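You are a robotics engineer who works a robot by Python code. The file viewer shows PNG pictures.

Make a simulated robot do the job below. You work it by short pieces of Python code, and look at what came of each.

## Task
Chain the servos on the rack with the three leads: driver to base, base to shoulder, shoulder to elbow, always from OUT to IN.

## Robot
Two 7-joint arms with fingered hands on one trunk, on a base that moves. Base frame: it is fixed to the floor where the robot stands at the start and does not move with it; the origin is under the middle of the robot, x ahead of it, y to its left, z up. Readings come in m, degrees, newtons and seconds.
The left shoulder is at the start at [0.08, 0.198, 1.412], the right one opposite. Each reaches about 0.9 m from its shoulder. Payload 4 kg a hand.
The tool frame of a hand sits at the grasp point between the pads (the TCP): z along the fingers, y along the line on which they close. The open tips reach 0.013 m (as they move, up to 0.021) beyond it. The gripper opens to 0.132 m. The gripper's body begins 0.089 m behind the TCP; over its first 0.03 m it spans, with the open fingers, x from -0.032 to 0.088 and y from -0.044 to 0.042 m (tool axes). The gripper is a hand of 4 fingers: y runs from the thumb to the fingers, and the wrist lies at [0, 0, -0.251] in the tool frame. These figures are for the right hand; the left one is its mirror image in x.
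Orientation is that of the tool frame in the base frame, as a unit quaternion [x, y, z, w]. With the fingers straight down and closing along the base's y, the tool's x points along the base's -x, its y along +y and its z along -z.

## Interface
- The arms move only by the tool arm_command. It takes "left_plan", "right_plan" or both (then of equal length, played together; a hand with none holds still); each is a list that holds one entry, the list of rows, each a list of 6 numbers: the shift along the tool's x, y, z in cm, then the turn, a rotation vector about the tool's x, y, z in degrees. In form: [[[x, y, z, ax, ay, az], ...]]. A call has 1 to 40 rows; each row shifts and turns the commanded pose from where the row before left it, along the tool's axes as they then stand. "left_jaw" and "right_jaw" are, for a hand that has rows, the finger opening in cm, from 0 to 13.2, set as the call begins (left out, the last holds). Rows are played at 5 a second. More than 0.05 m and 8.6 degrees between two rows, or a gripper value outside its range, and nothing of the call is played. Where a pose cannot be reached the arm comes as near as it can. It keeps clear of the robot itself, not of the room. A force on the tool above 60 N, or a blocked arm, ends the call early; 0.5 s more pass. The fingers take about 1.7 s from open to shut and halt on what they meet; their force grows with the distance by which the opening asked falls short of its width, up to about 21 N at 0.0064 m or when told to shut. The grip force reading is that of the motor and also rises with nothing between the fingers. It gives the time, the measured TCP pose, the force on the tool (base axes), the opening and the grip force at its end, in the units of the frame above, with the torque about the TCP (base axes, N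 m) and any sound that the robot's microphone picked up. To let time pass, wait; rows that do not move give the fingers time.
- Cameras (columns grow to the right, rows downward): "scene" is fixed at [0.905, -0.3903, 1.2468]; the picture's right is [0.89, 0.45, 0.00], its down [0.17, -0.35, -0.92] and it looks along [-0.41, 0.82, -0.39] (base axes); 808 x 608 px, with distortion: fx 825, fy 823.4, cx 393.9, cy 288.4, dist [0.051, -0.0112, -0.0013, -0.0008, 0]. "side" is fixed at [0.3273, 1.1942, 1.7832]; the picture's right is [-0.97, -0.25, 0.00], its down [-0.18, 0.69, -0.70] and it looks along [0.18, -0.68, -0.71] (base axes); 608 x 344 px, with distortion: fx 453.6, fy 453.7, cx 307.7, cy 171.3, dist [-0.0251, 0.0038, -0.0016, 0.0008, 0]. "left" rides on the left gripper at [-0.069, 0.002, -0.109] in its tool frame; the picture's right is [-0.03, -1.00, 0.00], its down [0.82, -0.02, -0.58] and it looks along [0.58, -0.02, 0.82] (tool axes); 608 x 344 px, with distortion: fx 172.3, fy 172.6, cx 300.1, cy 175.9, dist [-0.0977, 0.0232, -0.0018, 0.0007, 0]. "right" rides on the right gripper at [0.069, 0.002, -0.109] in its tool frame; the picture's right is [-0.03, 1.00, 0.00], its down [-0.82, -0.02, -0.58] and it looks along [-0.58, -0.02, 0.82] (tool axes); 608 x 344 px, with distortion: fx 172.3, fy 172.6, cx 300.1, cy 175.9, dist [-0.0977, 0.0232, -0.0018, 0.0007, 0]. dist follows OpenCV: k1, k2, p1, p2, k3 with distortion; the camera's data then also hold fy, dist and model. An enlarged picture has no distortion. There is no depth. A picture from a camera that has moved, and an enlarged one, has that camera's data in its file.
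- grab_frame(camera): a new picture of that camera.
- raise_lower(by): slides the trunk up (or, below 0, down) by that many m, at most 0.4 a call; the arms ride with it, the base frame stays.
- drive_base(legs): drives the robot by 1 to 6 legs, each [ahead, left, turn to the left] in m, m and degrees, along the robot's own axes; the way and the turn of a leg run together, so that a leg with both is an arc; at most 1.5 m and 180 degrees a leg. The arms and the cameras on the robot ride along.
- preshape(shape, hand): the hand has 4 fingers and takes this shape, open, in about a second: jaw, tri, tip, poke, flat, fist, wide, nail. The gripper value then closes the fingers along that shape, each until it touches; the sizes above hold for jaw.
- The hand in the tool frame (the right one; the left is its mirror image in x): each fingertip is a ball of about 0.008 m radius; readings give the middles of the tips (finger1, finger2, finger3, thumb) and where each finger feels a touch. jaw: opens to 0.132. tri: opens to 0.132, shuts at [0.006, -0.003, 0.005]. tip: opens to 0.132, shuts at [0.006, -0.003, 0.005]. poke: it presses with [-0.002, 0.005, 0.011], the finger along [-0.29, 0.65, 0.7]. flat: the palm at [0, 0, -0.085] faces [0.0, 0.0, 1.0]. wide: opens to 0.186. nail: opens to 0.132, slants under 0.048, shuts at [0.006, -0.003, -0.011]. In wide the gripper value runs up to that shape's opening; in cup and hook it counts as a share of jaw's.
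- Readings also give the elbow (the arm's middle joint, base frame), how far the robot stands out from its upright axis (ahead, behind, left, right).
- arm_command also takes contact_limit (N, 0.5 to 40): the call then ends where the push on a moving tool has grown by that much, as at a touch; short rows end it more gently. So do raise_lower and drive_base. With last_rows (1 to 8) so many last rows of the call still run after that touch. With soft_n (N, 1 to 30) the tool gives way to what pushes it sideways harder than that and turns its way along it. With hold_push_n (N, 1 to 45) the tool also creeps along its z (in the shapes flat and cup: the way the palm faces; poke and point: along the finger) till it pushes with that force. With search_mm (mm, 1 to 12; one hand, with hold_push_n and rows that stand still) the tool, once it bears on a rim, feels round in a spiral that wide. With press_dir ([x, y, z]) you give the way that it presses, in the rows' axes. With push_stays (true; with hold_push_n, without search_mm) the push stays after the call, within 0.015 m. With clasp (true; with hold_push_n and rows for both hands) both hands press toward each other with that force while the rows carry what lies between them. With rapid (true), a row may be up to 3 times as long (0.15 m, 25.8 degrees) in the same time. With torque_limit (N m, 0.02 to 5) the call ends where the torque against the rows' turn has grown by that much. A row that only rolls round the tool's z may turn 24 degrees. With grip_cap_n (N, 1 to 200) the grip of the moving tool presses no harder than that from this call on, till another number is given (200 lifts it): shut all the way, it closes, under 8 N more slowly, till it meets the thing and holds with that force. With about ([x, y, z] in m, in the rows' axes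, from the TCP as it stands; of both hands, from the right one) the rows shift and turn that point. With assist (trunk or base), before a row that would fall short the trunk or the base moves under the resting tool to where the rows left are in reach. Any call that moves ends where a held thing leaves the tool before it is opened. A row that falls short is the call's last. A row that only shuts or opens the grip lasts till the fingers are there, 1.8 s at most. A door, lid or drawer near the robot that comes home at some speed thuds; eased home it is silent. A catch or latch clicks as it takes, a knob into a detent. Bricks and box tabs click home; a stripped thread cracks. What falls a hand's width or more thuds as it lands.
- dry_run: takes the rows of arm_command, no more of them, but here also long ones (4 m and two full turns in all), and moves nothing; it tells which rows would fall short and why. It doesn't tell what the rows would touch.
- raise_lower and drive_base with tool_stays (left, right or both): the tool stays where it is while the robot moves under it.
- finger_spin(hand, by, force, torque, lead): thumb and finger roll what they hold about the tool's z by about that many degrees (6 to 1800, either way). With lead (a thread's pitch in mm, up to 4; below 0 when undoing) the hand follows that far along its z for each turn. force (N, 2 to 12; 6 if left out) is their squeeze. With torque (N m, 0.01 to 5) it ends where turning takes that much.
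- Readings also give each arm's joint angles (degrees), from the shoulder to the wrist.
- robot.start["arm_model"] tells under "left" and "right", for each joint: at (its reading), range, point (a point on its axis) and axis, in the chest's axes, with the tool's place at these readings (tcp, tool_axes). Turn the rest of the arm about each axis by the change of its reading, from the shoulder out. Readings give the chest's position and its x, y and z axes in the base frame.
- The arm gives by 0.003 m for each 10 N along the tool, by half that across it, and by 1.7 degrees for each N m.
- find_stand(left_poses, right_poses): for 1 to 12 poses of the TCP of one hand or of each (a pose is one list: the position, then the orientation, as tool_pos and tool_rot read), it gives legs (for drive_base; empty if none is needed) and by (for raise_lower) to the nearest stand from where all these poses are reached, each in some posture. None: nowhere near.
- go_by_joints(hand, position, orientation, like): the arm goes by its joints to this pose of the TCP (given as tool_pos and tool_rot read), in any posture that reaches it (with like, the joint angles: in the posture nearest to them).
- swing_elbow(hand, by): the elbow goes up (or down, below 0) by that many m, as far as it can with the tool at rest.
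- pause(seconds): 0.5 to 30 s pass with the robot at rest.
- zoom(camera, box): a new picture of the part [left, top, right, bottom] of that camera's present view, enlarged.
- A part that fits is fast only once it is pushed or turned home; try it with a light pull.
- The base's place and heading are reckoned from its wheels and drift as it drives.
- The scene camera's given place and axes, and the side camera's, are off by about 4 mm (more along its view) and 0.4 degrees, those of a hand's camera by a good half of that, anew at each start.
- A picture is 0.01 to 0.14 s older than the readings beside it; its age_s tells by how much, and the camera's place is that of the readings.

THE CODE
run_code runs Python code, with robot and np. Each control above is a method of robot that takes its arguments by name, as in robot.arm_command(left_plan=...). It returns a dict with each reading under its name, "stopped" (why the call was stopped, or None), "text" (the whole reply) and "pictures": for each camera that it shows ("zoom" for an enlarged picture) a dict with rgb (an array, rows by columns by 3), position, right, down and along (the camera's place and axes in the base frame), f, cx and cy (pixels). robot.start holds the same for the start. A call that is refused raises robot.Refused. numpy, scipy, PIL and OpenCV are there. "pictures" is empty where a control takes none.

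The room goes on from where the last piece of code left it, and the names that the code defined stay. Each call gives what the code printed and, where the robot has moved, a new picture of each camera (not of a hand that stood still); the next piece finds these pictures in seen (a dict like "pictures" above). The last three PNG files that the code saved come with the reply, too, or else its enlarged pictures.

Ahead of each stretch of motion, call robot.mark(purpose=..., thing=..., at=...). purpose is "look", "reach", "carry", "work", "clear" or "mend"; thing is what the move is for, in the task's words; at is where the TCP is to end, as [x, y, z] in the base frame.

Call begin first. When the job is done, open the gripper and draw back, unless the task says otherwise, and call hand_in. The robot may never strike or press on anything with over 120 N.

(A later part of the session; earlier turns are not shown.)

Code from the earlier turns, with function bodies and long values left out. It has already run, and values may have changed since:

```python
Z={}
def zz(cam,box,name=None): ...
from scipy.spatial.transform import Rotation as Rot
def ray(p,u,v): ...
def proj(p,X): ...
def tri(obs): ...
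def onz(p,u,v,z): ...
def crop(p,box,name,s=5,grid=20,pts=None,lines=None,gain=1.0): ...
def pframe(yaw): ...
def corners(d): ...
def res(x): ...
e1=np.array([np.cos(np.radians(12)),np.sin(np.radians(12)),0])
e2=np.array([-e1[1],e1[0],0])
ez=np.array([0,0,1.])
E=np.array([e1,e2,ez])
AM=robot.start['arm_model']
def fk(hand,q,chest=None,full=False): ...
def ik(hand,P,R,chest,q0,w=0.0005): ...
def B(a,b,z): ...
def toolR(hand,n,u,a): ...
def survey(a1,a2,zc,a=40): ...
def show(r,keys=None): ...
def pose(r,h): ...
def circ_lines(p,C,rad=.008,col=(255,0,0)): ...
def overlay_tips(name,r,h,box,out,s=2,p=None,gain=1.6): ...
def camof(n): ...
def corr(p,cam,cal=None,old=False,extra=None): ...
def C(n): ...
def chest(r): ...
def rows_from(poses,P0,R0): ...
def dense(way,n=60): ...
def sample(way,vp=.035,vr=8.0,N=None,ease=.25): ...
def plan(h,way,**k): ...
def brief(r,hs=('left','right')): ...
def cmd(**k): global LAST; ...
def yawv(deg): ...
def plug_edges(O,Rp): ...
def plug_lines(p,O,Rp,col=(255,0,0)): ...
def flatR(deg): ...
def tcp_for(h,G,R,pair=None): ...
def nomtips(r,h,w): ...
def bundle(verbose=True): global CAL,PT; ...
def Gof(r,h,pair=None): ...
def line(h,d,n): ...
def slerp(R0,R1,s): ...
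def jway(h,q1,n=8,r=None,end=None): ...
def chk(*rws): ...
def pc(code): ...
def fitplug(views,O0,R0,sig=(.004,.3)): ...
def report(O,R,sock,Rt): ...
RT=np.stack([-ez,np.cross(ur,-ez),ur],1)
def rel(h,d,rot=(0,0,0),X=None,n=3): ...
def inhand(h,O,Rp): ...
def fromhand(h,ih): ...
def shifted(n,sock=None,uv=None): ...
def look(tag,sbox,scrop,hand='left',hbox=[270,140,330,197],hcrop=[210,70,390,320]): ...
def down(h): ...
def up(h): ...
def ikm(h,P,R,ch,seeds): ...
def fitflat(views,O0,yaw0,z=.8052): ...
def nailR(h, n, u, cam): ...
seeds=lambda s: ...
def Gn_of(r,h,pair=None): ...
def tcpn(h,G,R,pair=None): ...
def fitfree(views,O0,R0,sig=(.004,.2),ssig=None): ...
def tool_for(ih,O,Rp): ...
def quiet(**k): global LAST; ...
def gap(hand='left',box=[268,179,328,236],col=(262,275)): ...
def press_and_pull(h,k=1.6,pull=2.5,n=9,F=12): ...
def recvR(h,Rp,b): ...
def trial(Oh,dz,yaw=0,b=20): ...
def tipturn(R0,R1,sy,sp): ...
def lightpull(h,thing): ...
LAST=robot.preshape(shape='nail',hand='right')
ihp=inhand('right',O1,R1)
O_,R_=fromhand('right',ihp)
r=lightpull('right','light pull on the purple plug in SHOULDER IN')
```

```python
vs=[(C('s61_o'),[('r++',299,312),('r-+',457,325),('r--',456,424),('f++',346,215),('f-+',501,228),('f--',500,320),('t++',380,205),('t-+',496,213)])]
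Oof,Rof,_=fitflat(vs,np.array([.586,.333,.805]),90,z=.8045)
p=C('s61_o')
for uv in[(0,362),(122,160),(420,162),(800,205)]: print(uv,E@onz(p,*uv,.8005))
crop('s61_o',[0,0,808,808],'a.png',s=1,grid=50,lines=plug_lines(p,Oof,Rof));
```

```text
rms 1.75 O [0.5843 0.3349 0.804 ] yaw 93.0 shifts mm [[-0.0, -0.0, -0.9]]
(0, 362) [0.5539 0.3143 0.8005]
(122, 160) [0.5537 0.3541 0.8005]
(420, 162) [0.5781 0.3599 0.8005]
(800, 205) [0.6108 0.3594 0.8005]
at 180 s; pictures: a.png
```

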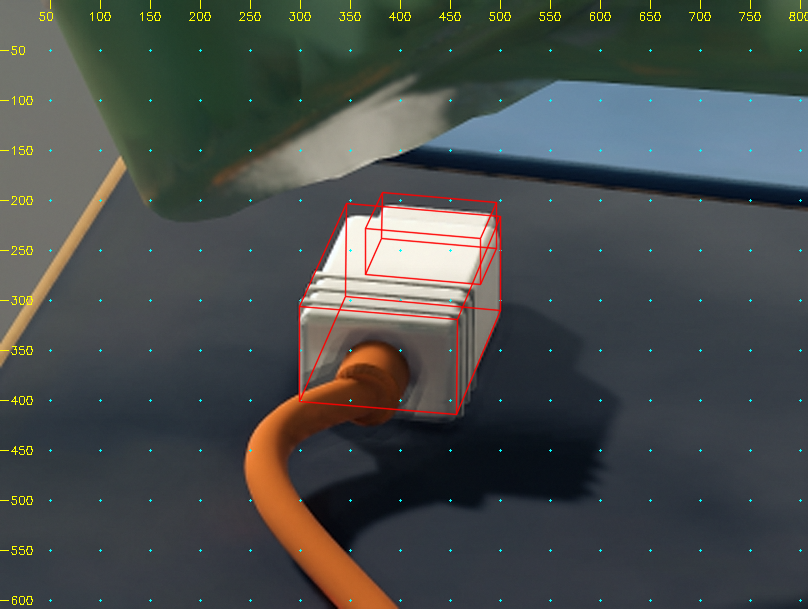

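```python
Oof=Oof-.0015*e2
n,w,u=Rof.T
Rg=nailR('right',n,ez,-1)
for sg in(1,-1):
    Rt_=Rot.from_rotvec(w*np.radians(1.8*sg)).as_matrix()@Rg
    if (Rt_@np.array([.018,0,0]))[2]<0: Rg=Rt_;break
G=Oof-.0045*n;G[2]=.809
Pg=tcpn('right',G,Rg,pair=.018);Ph=Pg+.018*ez;print(E@Pg,E@Rg)
P0,R0=pose(LAST,'right')
def untip(s_tip,s_yaw): return tipturn(Rg,R0,1-s_yaw,1-s_tip)
way=[(P0+B(-.035,.001,.003),R0),(B(.745,.305,.885),untip(.3,.08)),(B(.66,.33,.875),untip(.72,.55)),(Ph+.025*ez+.008*e1,untip(.97,.95)),(Ph,Rg)]
rw=plan('right',way,vp=.03,vr=7);chk(rw)
q=np.array(LAST['right_joint angles']);ch=chest(LAST)
for P,R in sample([pose(LAST,'right')]+way,vp=.03,vr=7)[1::2]:
    q,e=ik('right',P,R,ch,q);_,_,pts=fk('right',q,ch,True);print(np.round(q),round(e,3),'tcp',E@P,'wrist',E@(P-.251*R[:,2]),'elbow',E@pts[3])
print(robot.dry_run(right_plan=[rw])['text'])
```

```text
[0.5836 0.3472 0.7981] [[ 0.0515 -0.9987 -0.0016]
 [-0.9982 -0.0515  0.0314]
 [-0.0314 -0.     -0.9995]]
22 rows; max 2.25 6.92
[-52.  22.   6.  33.  48.  71.  17.] 0.0 tcp [0.8143 0.2975 0.8841] wrist [0.5637 0.3054 0.8717] elbow [0.4094 0.1081 1.0498]
[-56.   5.  19.  53.  76.  67.  -6.] 0.0 tcp [0.7745 0.3006 0.8848] wrist [0.5276 0.3101 0.9291] elbow [0.3673 0.0686 1.0314]
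[-58.  -1.  25.  64.  96.  73. -25.] 0.0 tcp [0.7467 0.3047 0.885 ] wrist [0.5169 0.3125 0.9858] elbow [0.3552 0.0549 1.0301]
[-59.  -0.  27.  68. 103.  85. -29.] 0.0 tcp [0.7224 0.3099 0.8843] wrist [0.5142 0.3272 1.0234] elbow [0.3573 0.0632 1.0346]
[-59.   2.  28.  70. 109.  95. -30.] 0.0 tcp [0.7017 0.3163 0.8823] wrist [0.5212 0.3366 1.0555] elbow [0.3636 0.0732 1.0403]
[-57.   3.  29.  72. 115. 104. -29.] 0.0 tcp [0.6823 0.323  0.8792] wrist [0.5344 0.3385 1.0815] elbow [0.3716 0.0804 1.0457]
[-55.   4.  29.  73. 122. 111. -26.] 0.0 tcp [0.6619 0.3295 0.8754] wrist [0.5498 0.3325 1.0999] elbow [0.3788 0.0824 1.049 ]
[-55.   7.  29.  71. 123. 119. -19.] 0.0 tcp [0.6393 0.3365 0.8702] wrist [0.5592 0.3421 1.108 ] elbow [0.3871 0.0932 1.0551]
[-54.   9.  28.  69. 127. 124. -11.] 0.0 tcp [0.6161 0.3436 0.8606] wrist [0.5691 0.3469 1.1071] elbow [0.3936 0.0994 1.0589]
[-53.  10.  27.  67. 134. 125.   1.] 0.0 tcp [0.5935 0.3472 0.8431] wrist [0.5793 0.3415 1.0936] elbow [0.3967 0.0971 1.0576]
[-52.  10.  25.  64. 140. 121.   9.] 0.0 tcp [0.5836 0.3472 0.8161] wrist [0.584  0.3393 1.0669] elbow [0.3976 0.0954 1.0552]
every row is in reach
right fingertips at the last pose, as now bent (base frame): [[0.498, 0.44, 0.826], [0.483, 0.473, 0.829], [0.505, 0.479, 0.828], [0.51, 0.442, 0.826]]
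at 180 s; pictures: scene, side
```

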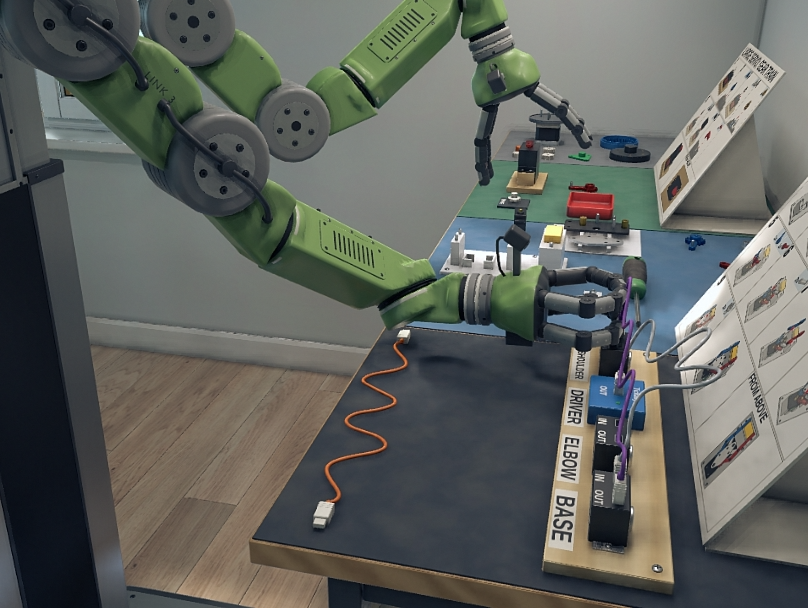

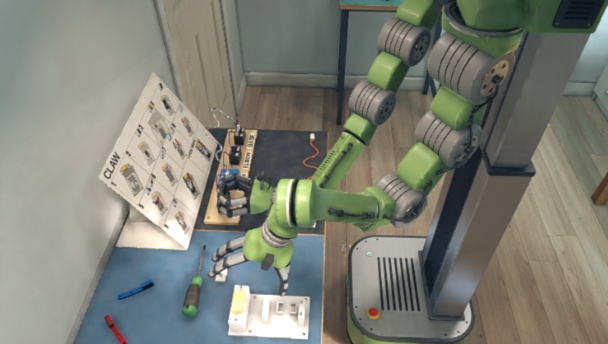

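```python
robot.mark(purpose='clear',thing='purple plug in SHOULDER IN',at=way[0][0].tolist())
r=cmd(right_plan=line('right',B(.001,.001,-.001),2)+[[0]*6],right_jaw=2.3)
robot.mark(purpose='reach',thing='orange lead, far plug',at=Pg.tolist())
rw=plan('right',way,vp=.03,vr=7)
r=cmd(right_plan=rw+[[0]*6],right_jaw=2.3);S62=r
zz('right',[262,120,336,190],'r62_q');zz('scene',[350,290,460,372],'s62_o');zz('scene',[585,255,700,400],'s62_k')
crop('r62_q',[0,0,808,700],'a.png',s=2,grid=50,lines=plug_lines(C('r62_q'),Oof,Rof),gain=.8)
crop('s62_o',[0,0,808,700],'b.png',s=1,grid=50,lines=plug_lines(C('s62_o'),Oof,Rof))
crop('s62_k',[0,0,808,700],'c.png',s=1,grid=0);
```

```text
t 181.9 stopped: None
right bench [0.8478 0.2945 0.8816] F [ 0.0501 -0.7263 -0.2   ] T [0.0083 0.0391 0.02  ] w 0.0237 grip 0.1 q [-48.3, 36.3, -8.2, 27.7, 43.0, 71.0, 23.9]
   tips [[0.0186, 0.0201, -0.0108], [-0.0178, 0.0188, -0.0106], [-0.0175, -0.0202, -0.011], [0.019, -0.0189, -0.0114]]
  > right joints allow a turn about the tool's z of: [140.0, -200.0]
t 186.9 stopped: None
right bench [0.5842 0.3492 0.8138] F [-0.4243 -1.0344  0.3   ] T [ 0.0083  0.0391 -0.02  ] w 0.0237 grip 0.1 q [-52.4, 12.5, 19.6, 67.7, 139.2, 121.9, 8.0]
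   tips [[0.0186, 0.0201, -0.0108], [-0.0178, 0.0188, -0.0106], [-0.0175, -0.0202, -0.011], [0.019, -0.0189, -0.0114]]
  > right joints allow a turn about the tool's z of: [160.0, -180.0]
at 187 s; pictures: scene, right, side, a.png, b.png, c.png
```

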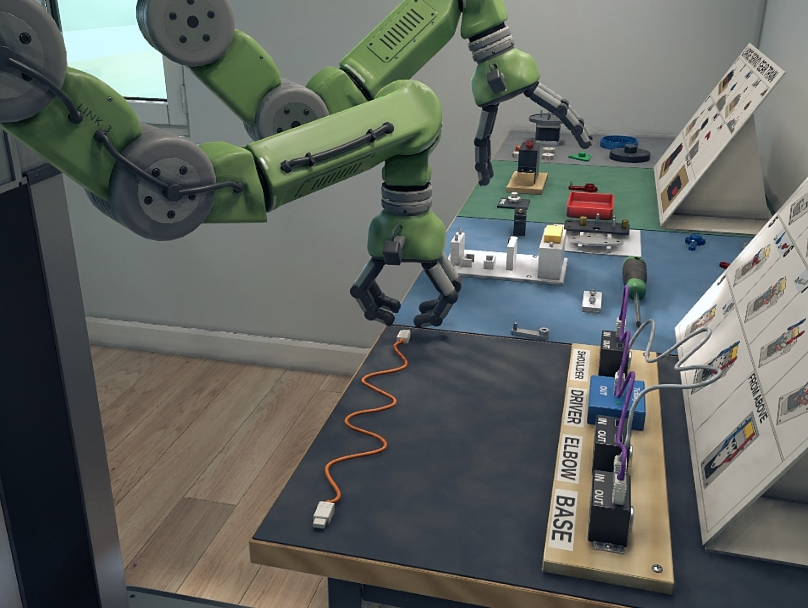

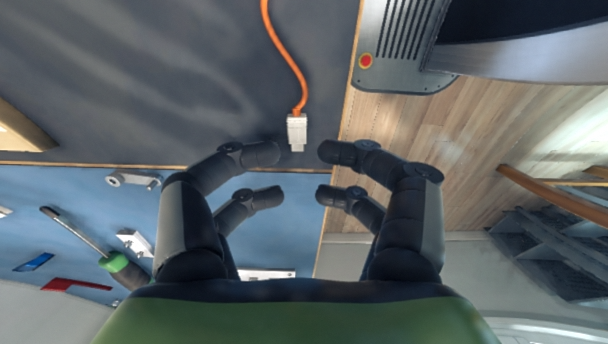

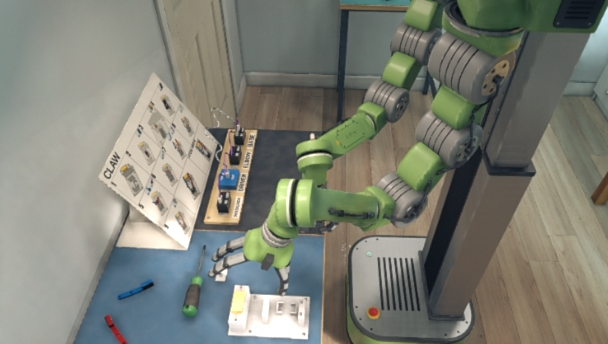

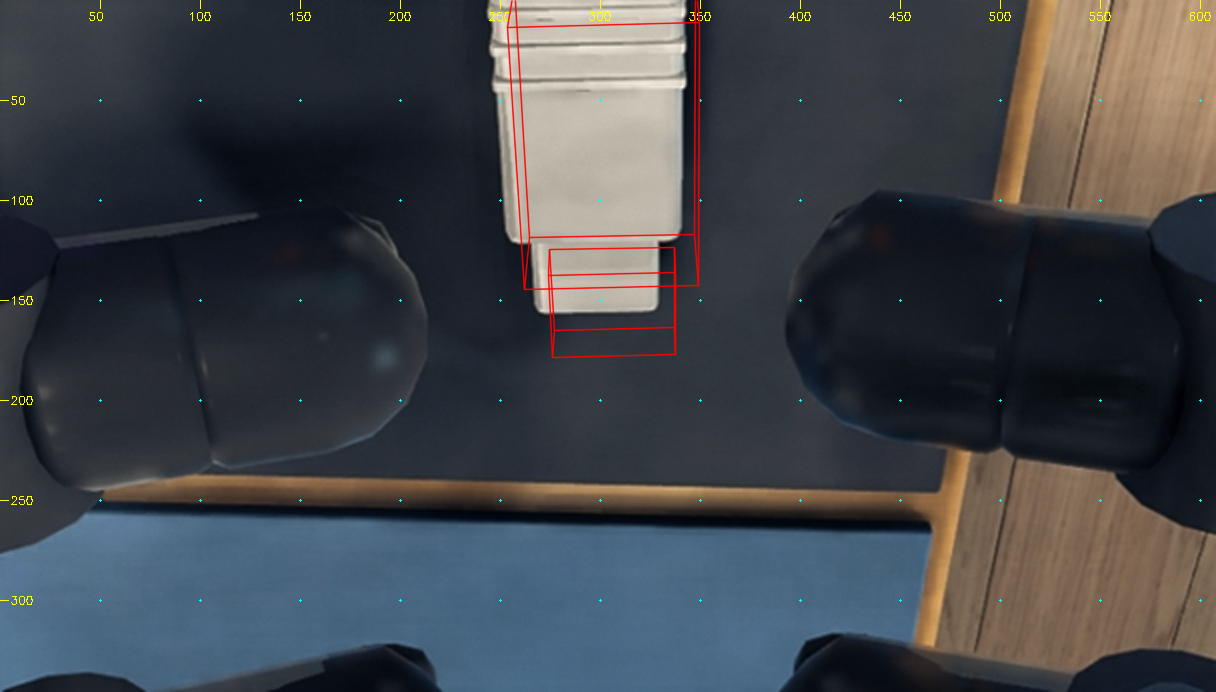

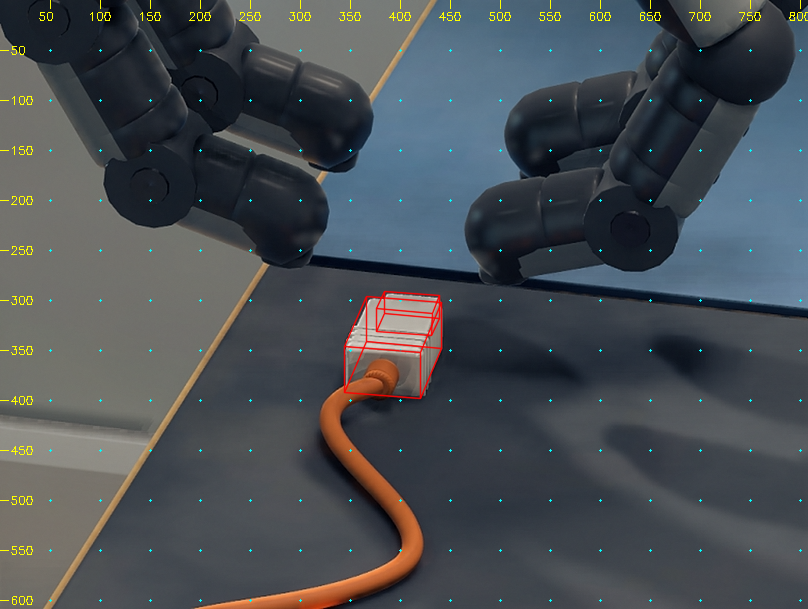

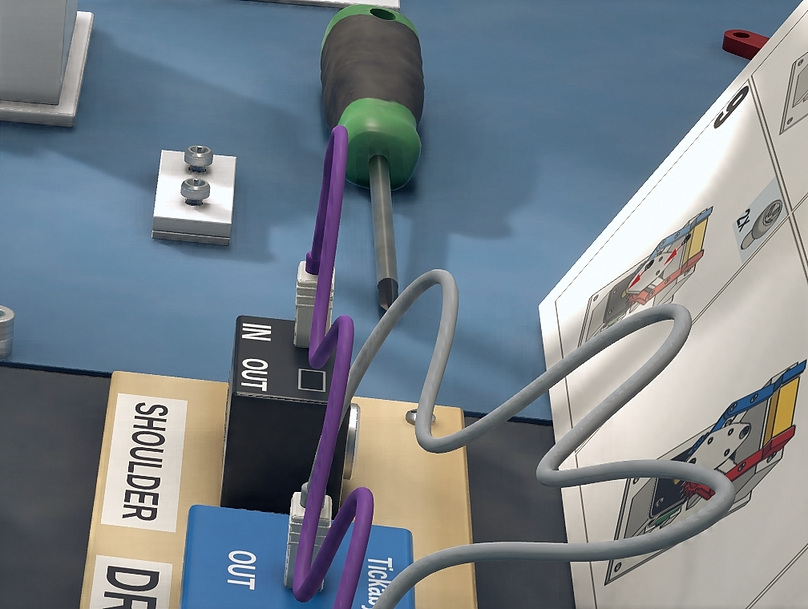

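```python
zz('right',[262,104,336,166],'r62_r')
crop('r62_r',[0,0,808,700],'a.png',s=2,grid=50,lines=plug_lines(C('r62_r'),Oof,Rof),gain=.8)
vs=[(C('r62_q'),[('f++',341,119),('f-+',254,122),('t++',329,155),('t-+',268,157)])]
O2,R2,S2=fitflat(vs,E@Oof,93,z=.8052)
O2=O2+S2[0]
P,R=pose(LAST,'right');print('G in tool',R.T@(O2-.0045*R2[:,0]-P), 'G bench',E@(O2-.0045*R2[:,0]),'tips',E@Gn_of(LAST,'right',.018))
```

```text
rms 0.65 O [0.5856 0.3295 0.8049] yaw 93.2 shifts mm [[-0.0, -0.0, -0.6]]
G in tool [ 0.0245 -0.0004  0.0087] G bench [0.5858 0.325  0.8043] tips [0.5851 0.3308 0.8247]
at 187 s; pictures: a.png
```

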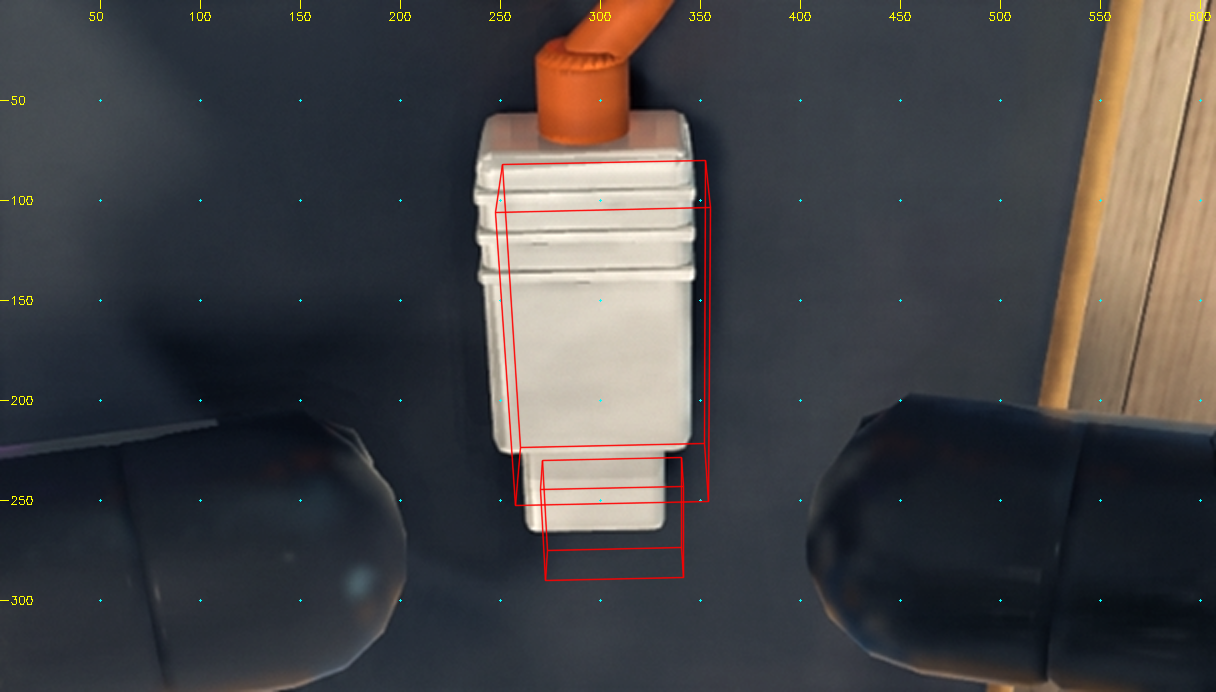

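```python
robot.mark(purpose='reach',thing='orange lead, far plug',at=(Pg-.003*e2).tolist())
r=cmd(right_plan=line('right',B(.001,-.0048,-.007),2)+line('right',-.003*ez,1)+[[0]*6]*5,hold_push_n=3,press_dir=down('right'))
zz('right',[262,120,336,182],'r63_q');zz('scene',[365,305,445,365],'s63_o')
```

```text
t 188.7 stopped: None
right bench [0.585  0.3427 0.7976] F [ 0.2542 -1.6898  3.6   ] T [-0.0762  0.0264  0.01  ] w 0.0241 grip 0.0 q [-52.0, 12.8, 17.6, 66.8, 141.4, 117.9, 9.6]
   tips [[0.0186, 0.0201, -0.0108], [-0.0178, 0.0188, -0.0106], [-0.0175, -0.0202, -0.011], [0.019, -0.0189, -0.0114]]
  > left_mean force: [0.15, 0.23, 0.05]
  > right_mean force: [0.02, -0.18, 1.22]
  > right_touch: [[0.0221, 0.0159, -0.0033], -, -, [0.019, -0.0192, -0.0029]]
  > right joints allow a turn about the tool's z of: [160.0, -180.0]
at 189 s; pictures: scene, right, side, 403_zoom.png, 404_zoom.png
```

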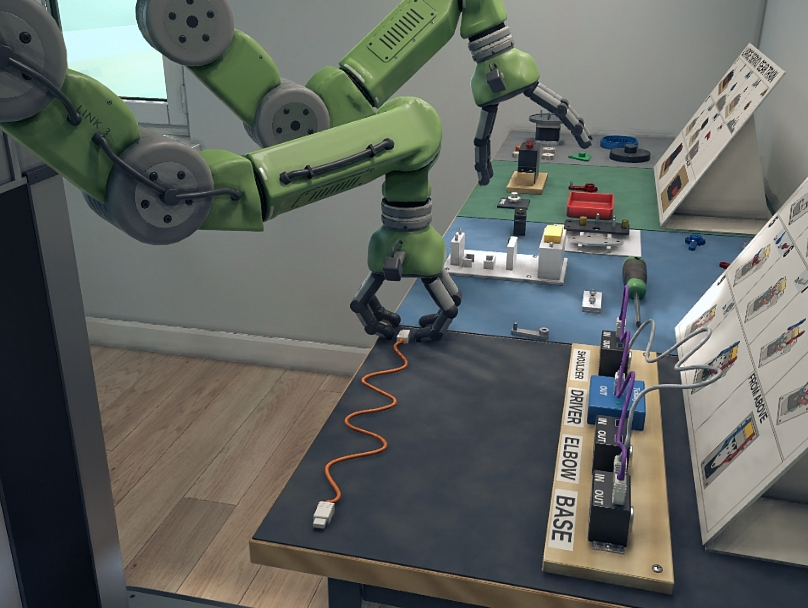

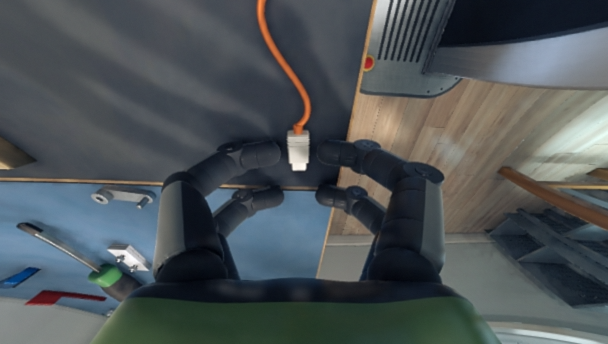

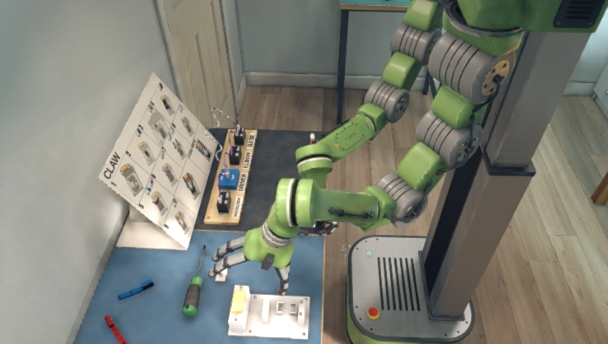

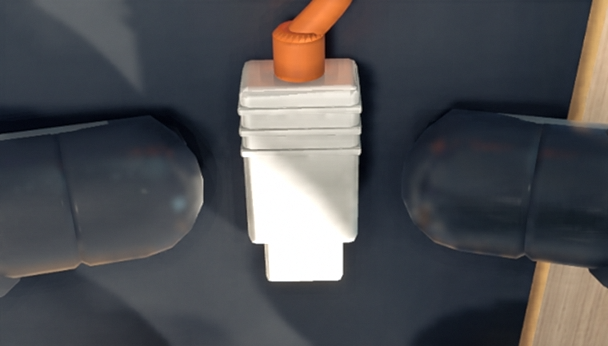

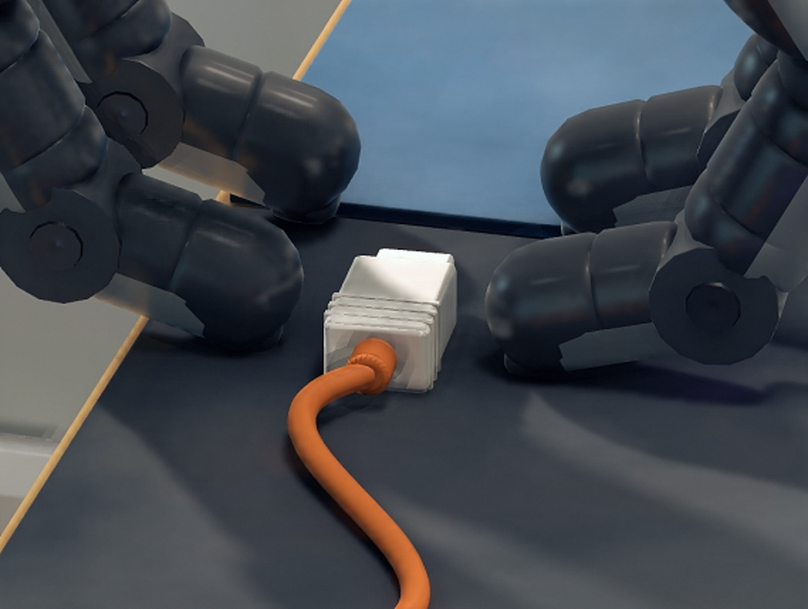

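```python
robot.mark(purpose='reach',thing='orange lead, far plug',at=(pose(LAST,'right')[0]+.003*e2).tolist())
r=cmd(right_plan=line('right',B(0,.0028,.0008),2))
zz('right',[262,120,336,182],'r64_q')
```

```text
t 189.4 stopped: None
right bench [0.5854 0.3451 0.7993] F [ 0.6077 -0.0269  0.8   ] T [-0.0412 -0.0015  0.01  ] w 0.0233 grip 0.1 q [-52.1, 13.1, 17.6, 66.6, 141.4, 118.0, 9.7]
   tips [[0.0184, 0.019, -0.0111], [-0.0178, 0.0188, -0.0106], [-0.0175, -0.0202, -0.011], [0.019, -0.0189, -0.0114]]
  > right_touch: [[0.0224, 0.0155, -0.0029], -, -, -]
  > right joints allow a turn about the tool's z of: [160.0, -180.0]
at 189 s; pictures: scene, side, 407_zoom.png
```

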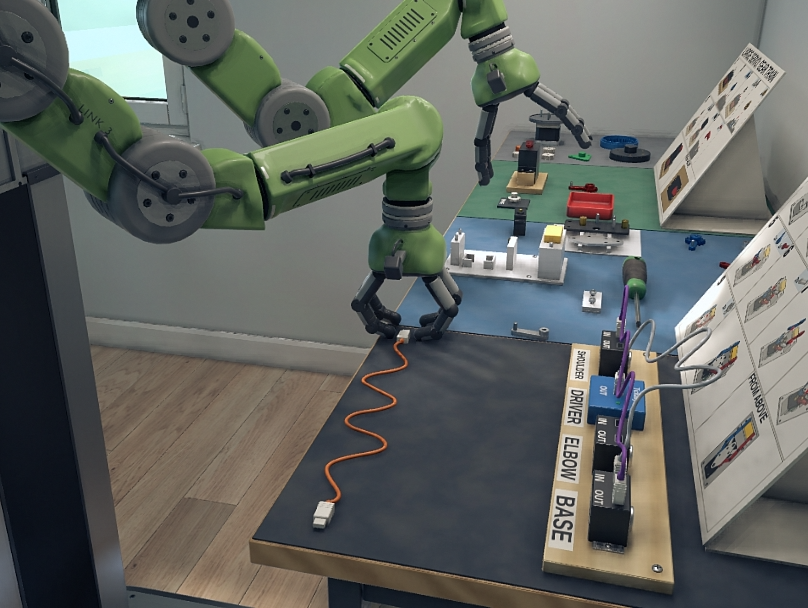

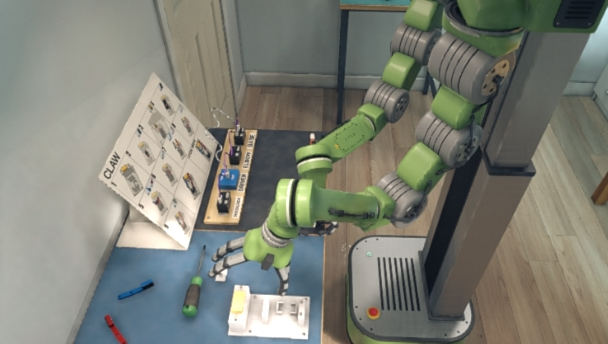

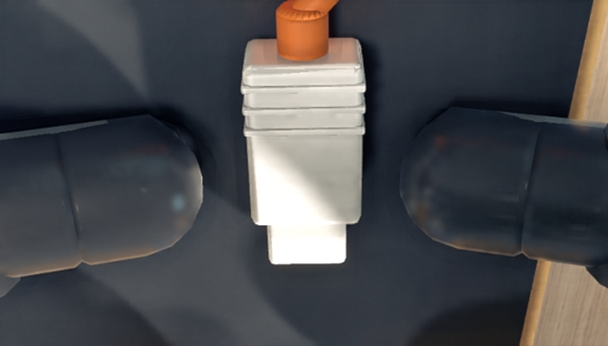

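```python
r=cmd(right_plan=[[0]*6]*8,right_jaw=0,grip_cap_n=6,hold_push_n=3,press_dir=down('right'))
zz('right',[262,120,336,182],'r65_q')
t=np.array(r['right_fingertips'])
if t[0,1]-t[3,1]>.02:
    robot.mark(purpose='carry',thing='orange lead, far plug',at=(pose(LAST,'right')[0]+.014*ez).tolist())
    r=cmd(right_plan=line('right',.003*ez,1)+line('right',.011*ez,2))
    zz('right',[262,120,336,182],'r66_q');zz('scene',[365,295,445,355],'s66_o')
```

```text
t 192.4 stopped: None
right bench [0.5855 0.3468 0.7961] F [-0.154   0.2372  3.4   ] T [-0.0293  0.0062  0.    ] w 0.0053 grip 5.6 q [-52.1, 13.3, 17.3, 66.4, 141.6, 117.5, 10.0]
   tips [[0.0183, 0.0124, -0.011], [-0.0181, 0.0044, -0.0108], [-0.0182, -0.0057, -0.0124], [0.0189, -0.0125, -0.0118]]
  > left_mean force: [0.18, -0.13, 0.15]
  > right_mean force: [-0.17, 0.01, 2.89]
  > right_touch: [[0.0189, 0.0072, -0.01], -, -, [0.0183, -0.0081, -0.01]]
  > right joints allow a turn about the tool's z of: [160.0, -180.0]
t 193.4 stopped: None
right bench [0.5839 0.3457 0.8091] F [-0.1186 -0.077   0.1   ] T [ 0.0216  0.0056 -0.01  ] w 0.0046 grip 5.6 q [-52.1, 12.3, 19.1, 67.7, 139.9, 120.6, 8.2]
   tips [[0.0169, 0.0118, -0.0119], [-0.0181, 0.0044, -0.0108], [-0.0182, -0.0057, -0.0124], [0.0187, -0.0132, -0.0111]]
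  > right_touch: [[0.0188, 0.0056, -0.0111], -, -, [0.0186, -0.0065, -0.0115]]
  > right joints allow a turn about the tool's z of: [160.0, -180.0]
at 193 s; pictures: scene, right, side, 410_zoom.png, 412_zoom.png, 413_zoom.png
```

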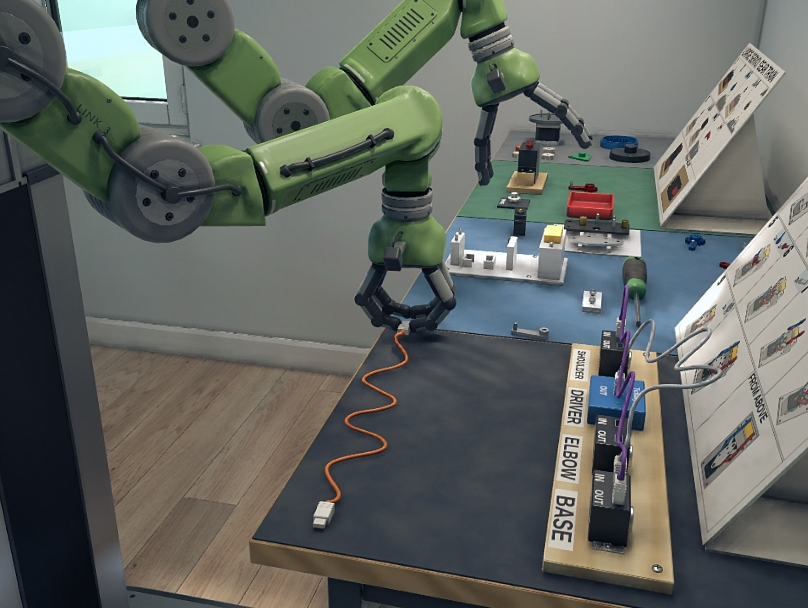

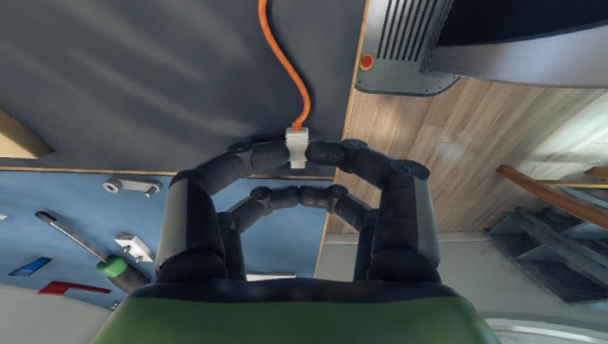

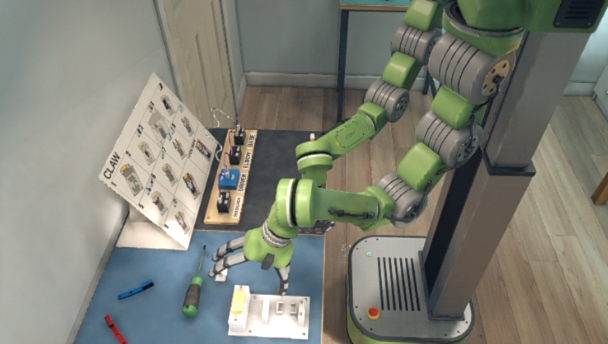

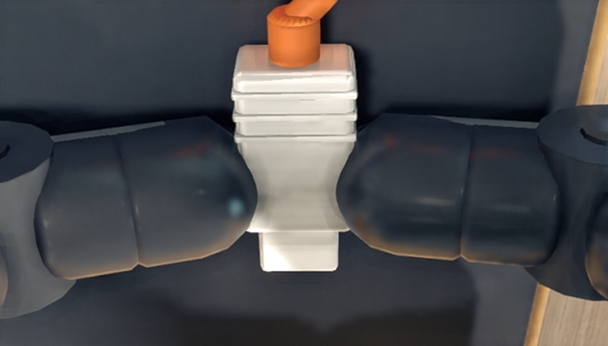

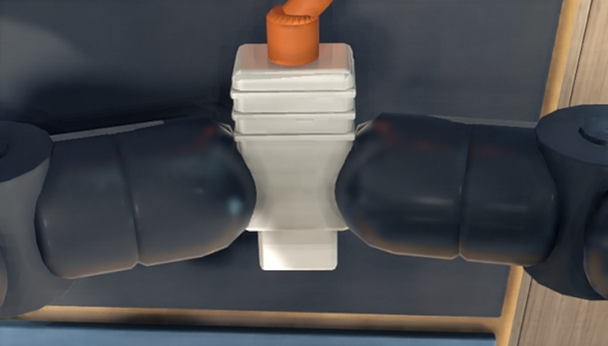

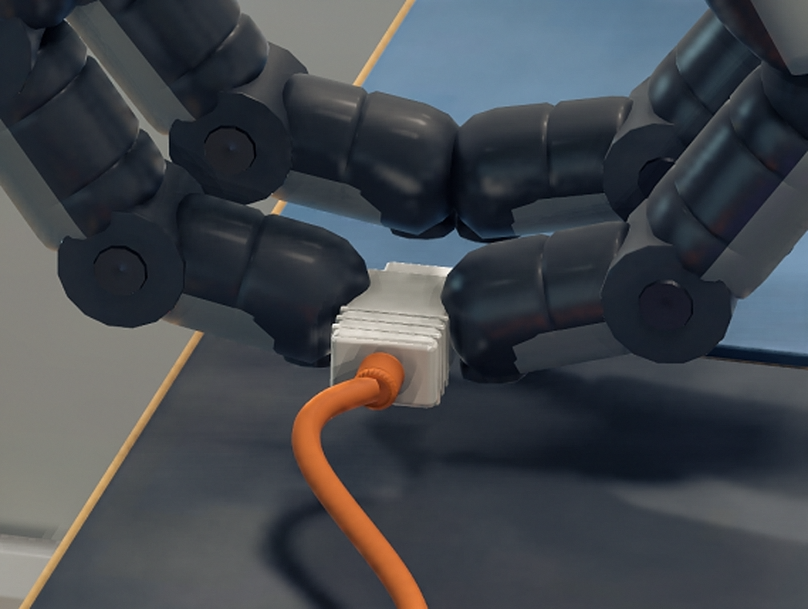

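```python
P,R=pose(LAST,'right')
O_=Gn_of(LAST,'right',.018)+.005*R2[:,0]-.003*ez
vs=[(C('r66_q'),[('f++',349,229),('f-+',241,231),('t++',337,269),('t-+',259,271),('r++',356,69),('r-+',231,71),('r+-',352,42),('r--',236,44)]),
    (C('s66_o'),[('r++',331,337),('r-+',439,345),('r--',439,409),('t++',386,262)])]
O_,R_=fitfree(vs,O_,R2)
iho=inhand('right',O_,R_);print(iho[0]*1000,'\n',iho[1])
crop('r66_q',[0,0,808,700],'a.png',s=2,grid=50,lines=plug_lines(C('r66_q'),O_,R_))
OH=B(.765,.285,.905)
PH,RH=tool_for(iho,OH,RT);print('giver',E@PH,E@RH[:,2],'wrist',E@(PH-.251*RH[:,2]))
ch=chest(LAST)
print(ikm('right',PH,RH,ch,[[-48,26,4,30,50,64,19]]))
for b in(14,18,22):
    RL=recvR('left',RT,b)
    for O in(OH,PT['sh_out']):
        PL=tcp_for('left',O-.0155*RT[:,0],RL);print(b,E@PL,ikm('left',PL,RL,ch,[LAST['left_joint angles']]))
print(AM['left']['range'],E@pose(LAST,'left')[1])
```

```text
rms 1.15 O [0.5857 0.3295 0.8158] shifts mm [[0.0, 0.0, 0.0], [1.0, 0.7, 1.5]]
[16.1238 -0.8181 -7.2825] 
 [[-0.9996 -0.0106 -0.0251]
 [-0.0109  0.9999  0.0097]
 [ 0.025   0.0099 -0.9996]]
giver [0.7719 0.2839 0.8887] [ 0.9996 -0.0144 -0.025 ] wrist [0.521  0.2875 0.895 ]
[(np.float64(0.0), [-55, 5, 17, 50, 61, 68, 2])]
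14 [0.7649 0.2687 0.9297] [(np.float64(0.0), [-5, 13, 29, 74, 133, 151, 128])]
14 [0.839  0.2562 0.8724] [(np.float64(0.0), [-6, 31, 17, 50, 153, 119, 146])]
18 [0.7649 0.2694 0.9308] [(np.float64(0.0), [-3, 13, 29, 74, 138, 150, 129])]
18 [0.839  0.2569 0.8735] [(np.float64(0.0), [-4, 31, 17, 50, 158, 119, 145])]
22 [0.7649 0.2702 0.9319] [(np.float64(0.0), [-1, 13, 29, 73, 144, 148, 129])]
22 [0.839  0.2576 0.8746] [(np.float64(0.0), [-2, 31, 17, 50, 162, 118, 144])]
[[-107.0, 107.0], [-66.0, 124.0], [-26.0, 95.0], [2.0, 147.0], [-164.0, 164.0], [-164.0, 164.0], [-172.0, 172.0]] [[ 0.0005  0.9137  0.4063]
 [ 1.     -0.0012  0.0016]
 [ 0.002   0.4063 -0.9137]]
at 193 s; pictures: a.png
```

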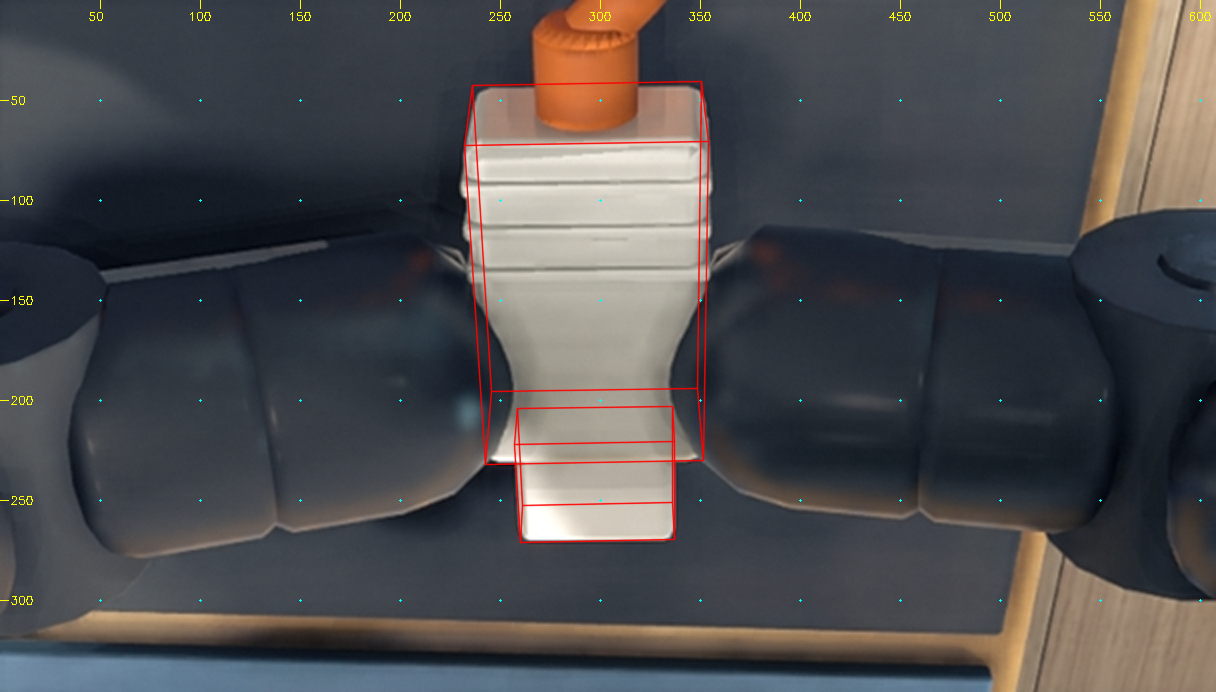

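```python
O0,Rp0=fromhand('right',iho)
wayR=[tool_for(iho,O,tipturn(Rp0,RT,sy,sp)) for O,sy,sp in[(O0+B(.004,0,.022),.03,.0),(B(.64,.322,.875),.45,.25),(B(.715,.298,.90),.88,.68),(OH,1,1)]]
bL=17;RL=recvR('left',RT,bL);GH=OH-.0155*RT[:,0]
PLs=tcp_for('left',GH+.07*e2+.035*ez,RL)
PL0,RL0=pose(LAST,'left')
wayL=[(B(.745,.47,.985),slerp(RL0,RL,.55)),(PLs,RL)]
N=24
rwR=plan('right',wayR,N=N);rwL=[[0]*6]*6+plan('left',wayL,N=N-6);chk(rwR,rwL)
q=np.array(LAST['right_joint angles']);ch=chest(LAST)
for P,R in sample([pose(LAST,'right')]+wayR,N=N)[1::3]:
    q,e=ik('right',P,R,ch,q);print(np.round(q),round(e,3),'tcp',E@P,'wrist',E@(P-.251*R[:,2]),'low tip',(P+R@np.array([-.018,0,-.0115]))[2].round(3))
print(robot.dry_run(right_plan=[rwR],left_plan=[rwL])['text'])
```

```text
24 rows; max 1.57 5.94
24 rows; max 1.66 2.02
[-52.  11.  26.  65. 137. 125.   2.] 0.0 tcp [0.5884 0.3456 0.8334] wrist [0.5862 0.3386 1.0843] low tip 0.845
[-54.   8.  28.  69. 129. 124. -12.] 0.0 tcp [0.6051 0.3421 0.8526] wrist [0.5642 0.3434 1.1002] low tip 0.863
[-56.   4.  29.  73. 126. 117. -24.] 0.0 tcp [0.6249 0.3357 0.8616] wrist [0.5456 0.3346 1.0998] low tip 0.869
[-58.   2.  29.  74. 119. 109. -30.] 0.0 tcp [0.6477 0.3275 0.8696] wrist [0.5232 0.3345 1.0874] low tip 0.872
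[-60.  -1.  28.  74. 112.  98. -33.] 0.0 tcp [0.6743 0.3156 0.8759] wrist [0.5043 0.3287 1.0601] low tip 0.873
[-60.  -5.  27.  73. 105.  84. -33.] 0.0 tcp [0.7036 0.3033 0.881 ] wrist [0.4963 0.3099 1.0225] low tip 0.873
[-59.  -4.  24.  66.  90.  71. -20.] 0.0 tcp [0.7352 0.2932 0.8853] wrist [0.4977 0.2986 0.9663] low tip 0.872
[-56.   3.  17.  53.  65.  67.  -1.] 0.0 tcp [0.7676 0.2849 0.8884] wrist [0.5171 0.2891 0.9032] low tip 0.871
every row is in reach
left fingertips at the last pose, as now bent (base frame): [[0.754, 0.488, 0.966], [0.747, 0.522, 0.955], [0.602, 0.491, 0.955], [0.61, 0.457, 0.966]]
right fingertips at the last pose, as now bent (base frame): [[0.69, 0.425, 0.907], [0.687, 0.432, 0.871], [0.684, 0.442, 0.871], [0.685, 0.45, 0.908]]
at 193 s; pictures: scene, side
```

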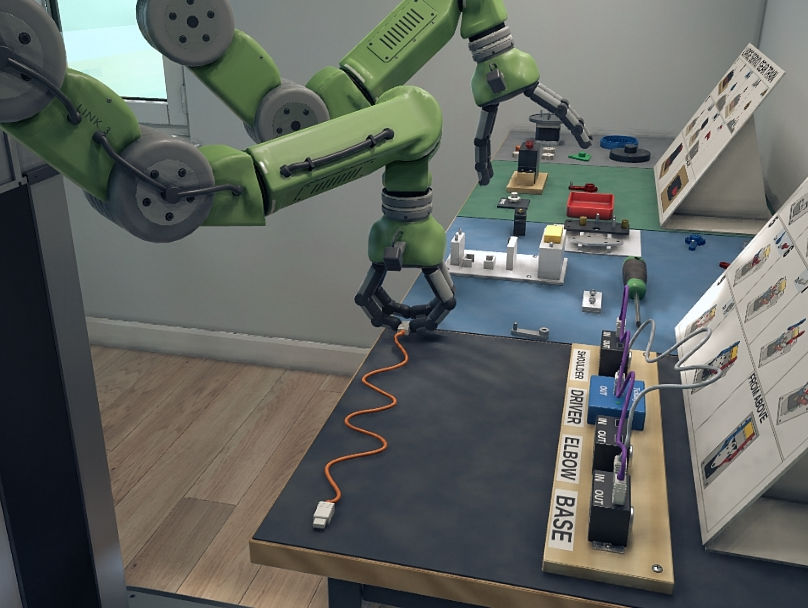

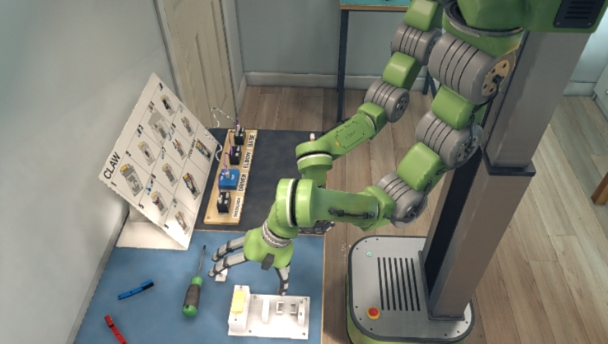

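```python
robot.mark(purpose='carry',thing='orange lead, far plug to the hand-over',at=PH.tolist())
r=cmd(right_plan=rwR+[[0]*6],left_plan=rwL+[[0]*6],right_jaw=0,left_jaw=2.6,grip_cap_n=16);S67=r
O_,R_=fromhand('right',iho)
uv=proj(C('s62_k'),O_)
ps=robot.grab_frame(camera='scene')['pictures']['scene'];u0,v0=proj(ps,O_+.008*ez)[0];print(u0,v0)
zz('scene',[int(u0-45),int(v0-36),int(u0+45),int(v0+32)],'s67_o');zz('right',[262,115,336,182],'r67_q')
crop('s67_o',[0,0,808,700],'a.png',s=1,grid=50,lines=plug_lines(C('s67_o'),O_,R_),gain=1.2)
crop('r67_q',[0,0,808,700],'b.png',s=2,grid=50,lines=plug_lines(C('r67_q'),O_,R_));
```

```text
t 198.5 stopped: None
left bench [0.7658 0.3388 0.9664] F [-0.6724  1.1653  0.1   ] T [-0.0139 -0.0175 -0.01  ] w 0.0269 grip 0.0 q [5.1, 3.6, 55.0, 55.6, 134.0, 152.8, 117.8]
   tips [[-0.018, 0.0212, 0.0051], [0.0179, 0.021, 0.0051], [0.0181, -0.0207, 0.0048], [-0.0178, -0.0217, 0.0047]]
right bench [0.7738 0.2858 0.889 ] F [ 0.8326 -0.8926 -0.5   ] T [-0.0015  0.0412 -0.01  ] w 0.0033 grip 15.8 q [-55.3, 12.1, -0.6, 61.7, 62.1, 67.8, -0.1]
   tips [[0.0179, 0.0113, -0.0108], [-0.0173, 0.0053, -0.0123], [-0.0182, -0.0057, -0.0124], [0.0197, -0.0121, -0.0111]]
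  > right_touch: [[0.019, 0.0066, -0.0109], -, -, [0.0196, -0.0076, -0.0114]]
  > left joints allow a turn about the tool's z of: [300.0, -60.0]
  > right joints allow a turn about the tool's z of: [170.0, -180.0]
558.6060912264803 272.90618343301225
at 198 s; pictures: scene, right, left, side, a.png, b.png
```

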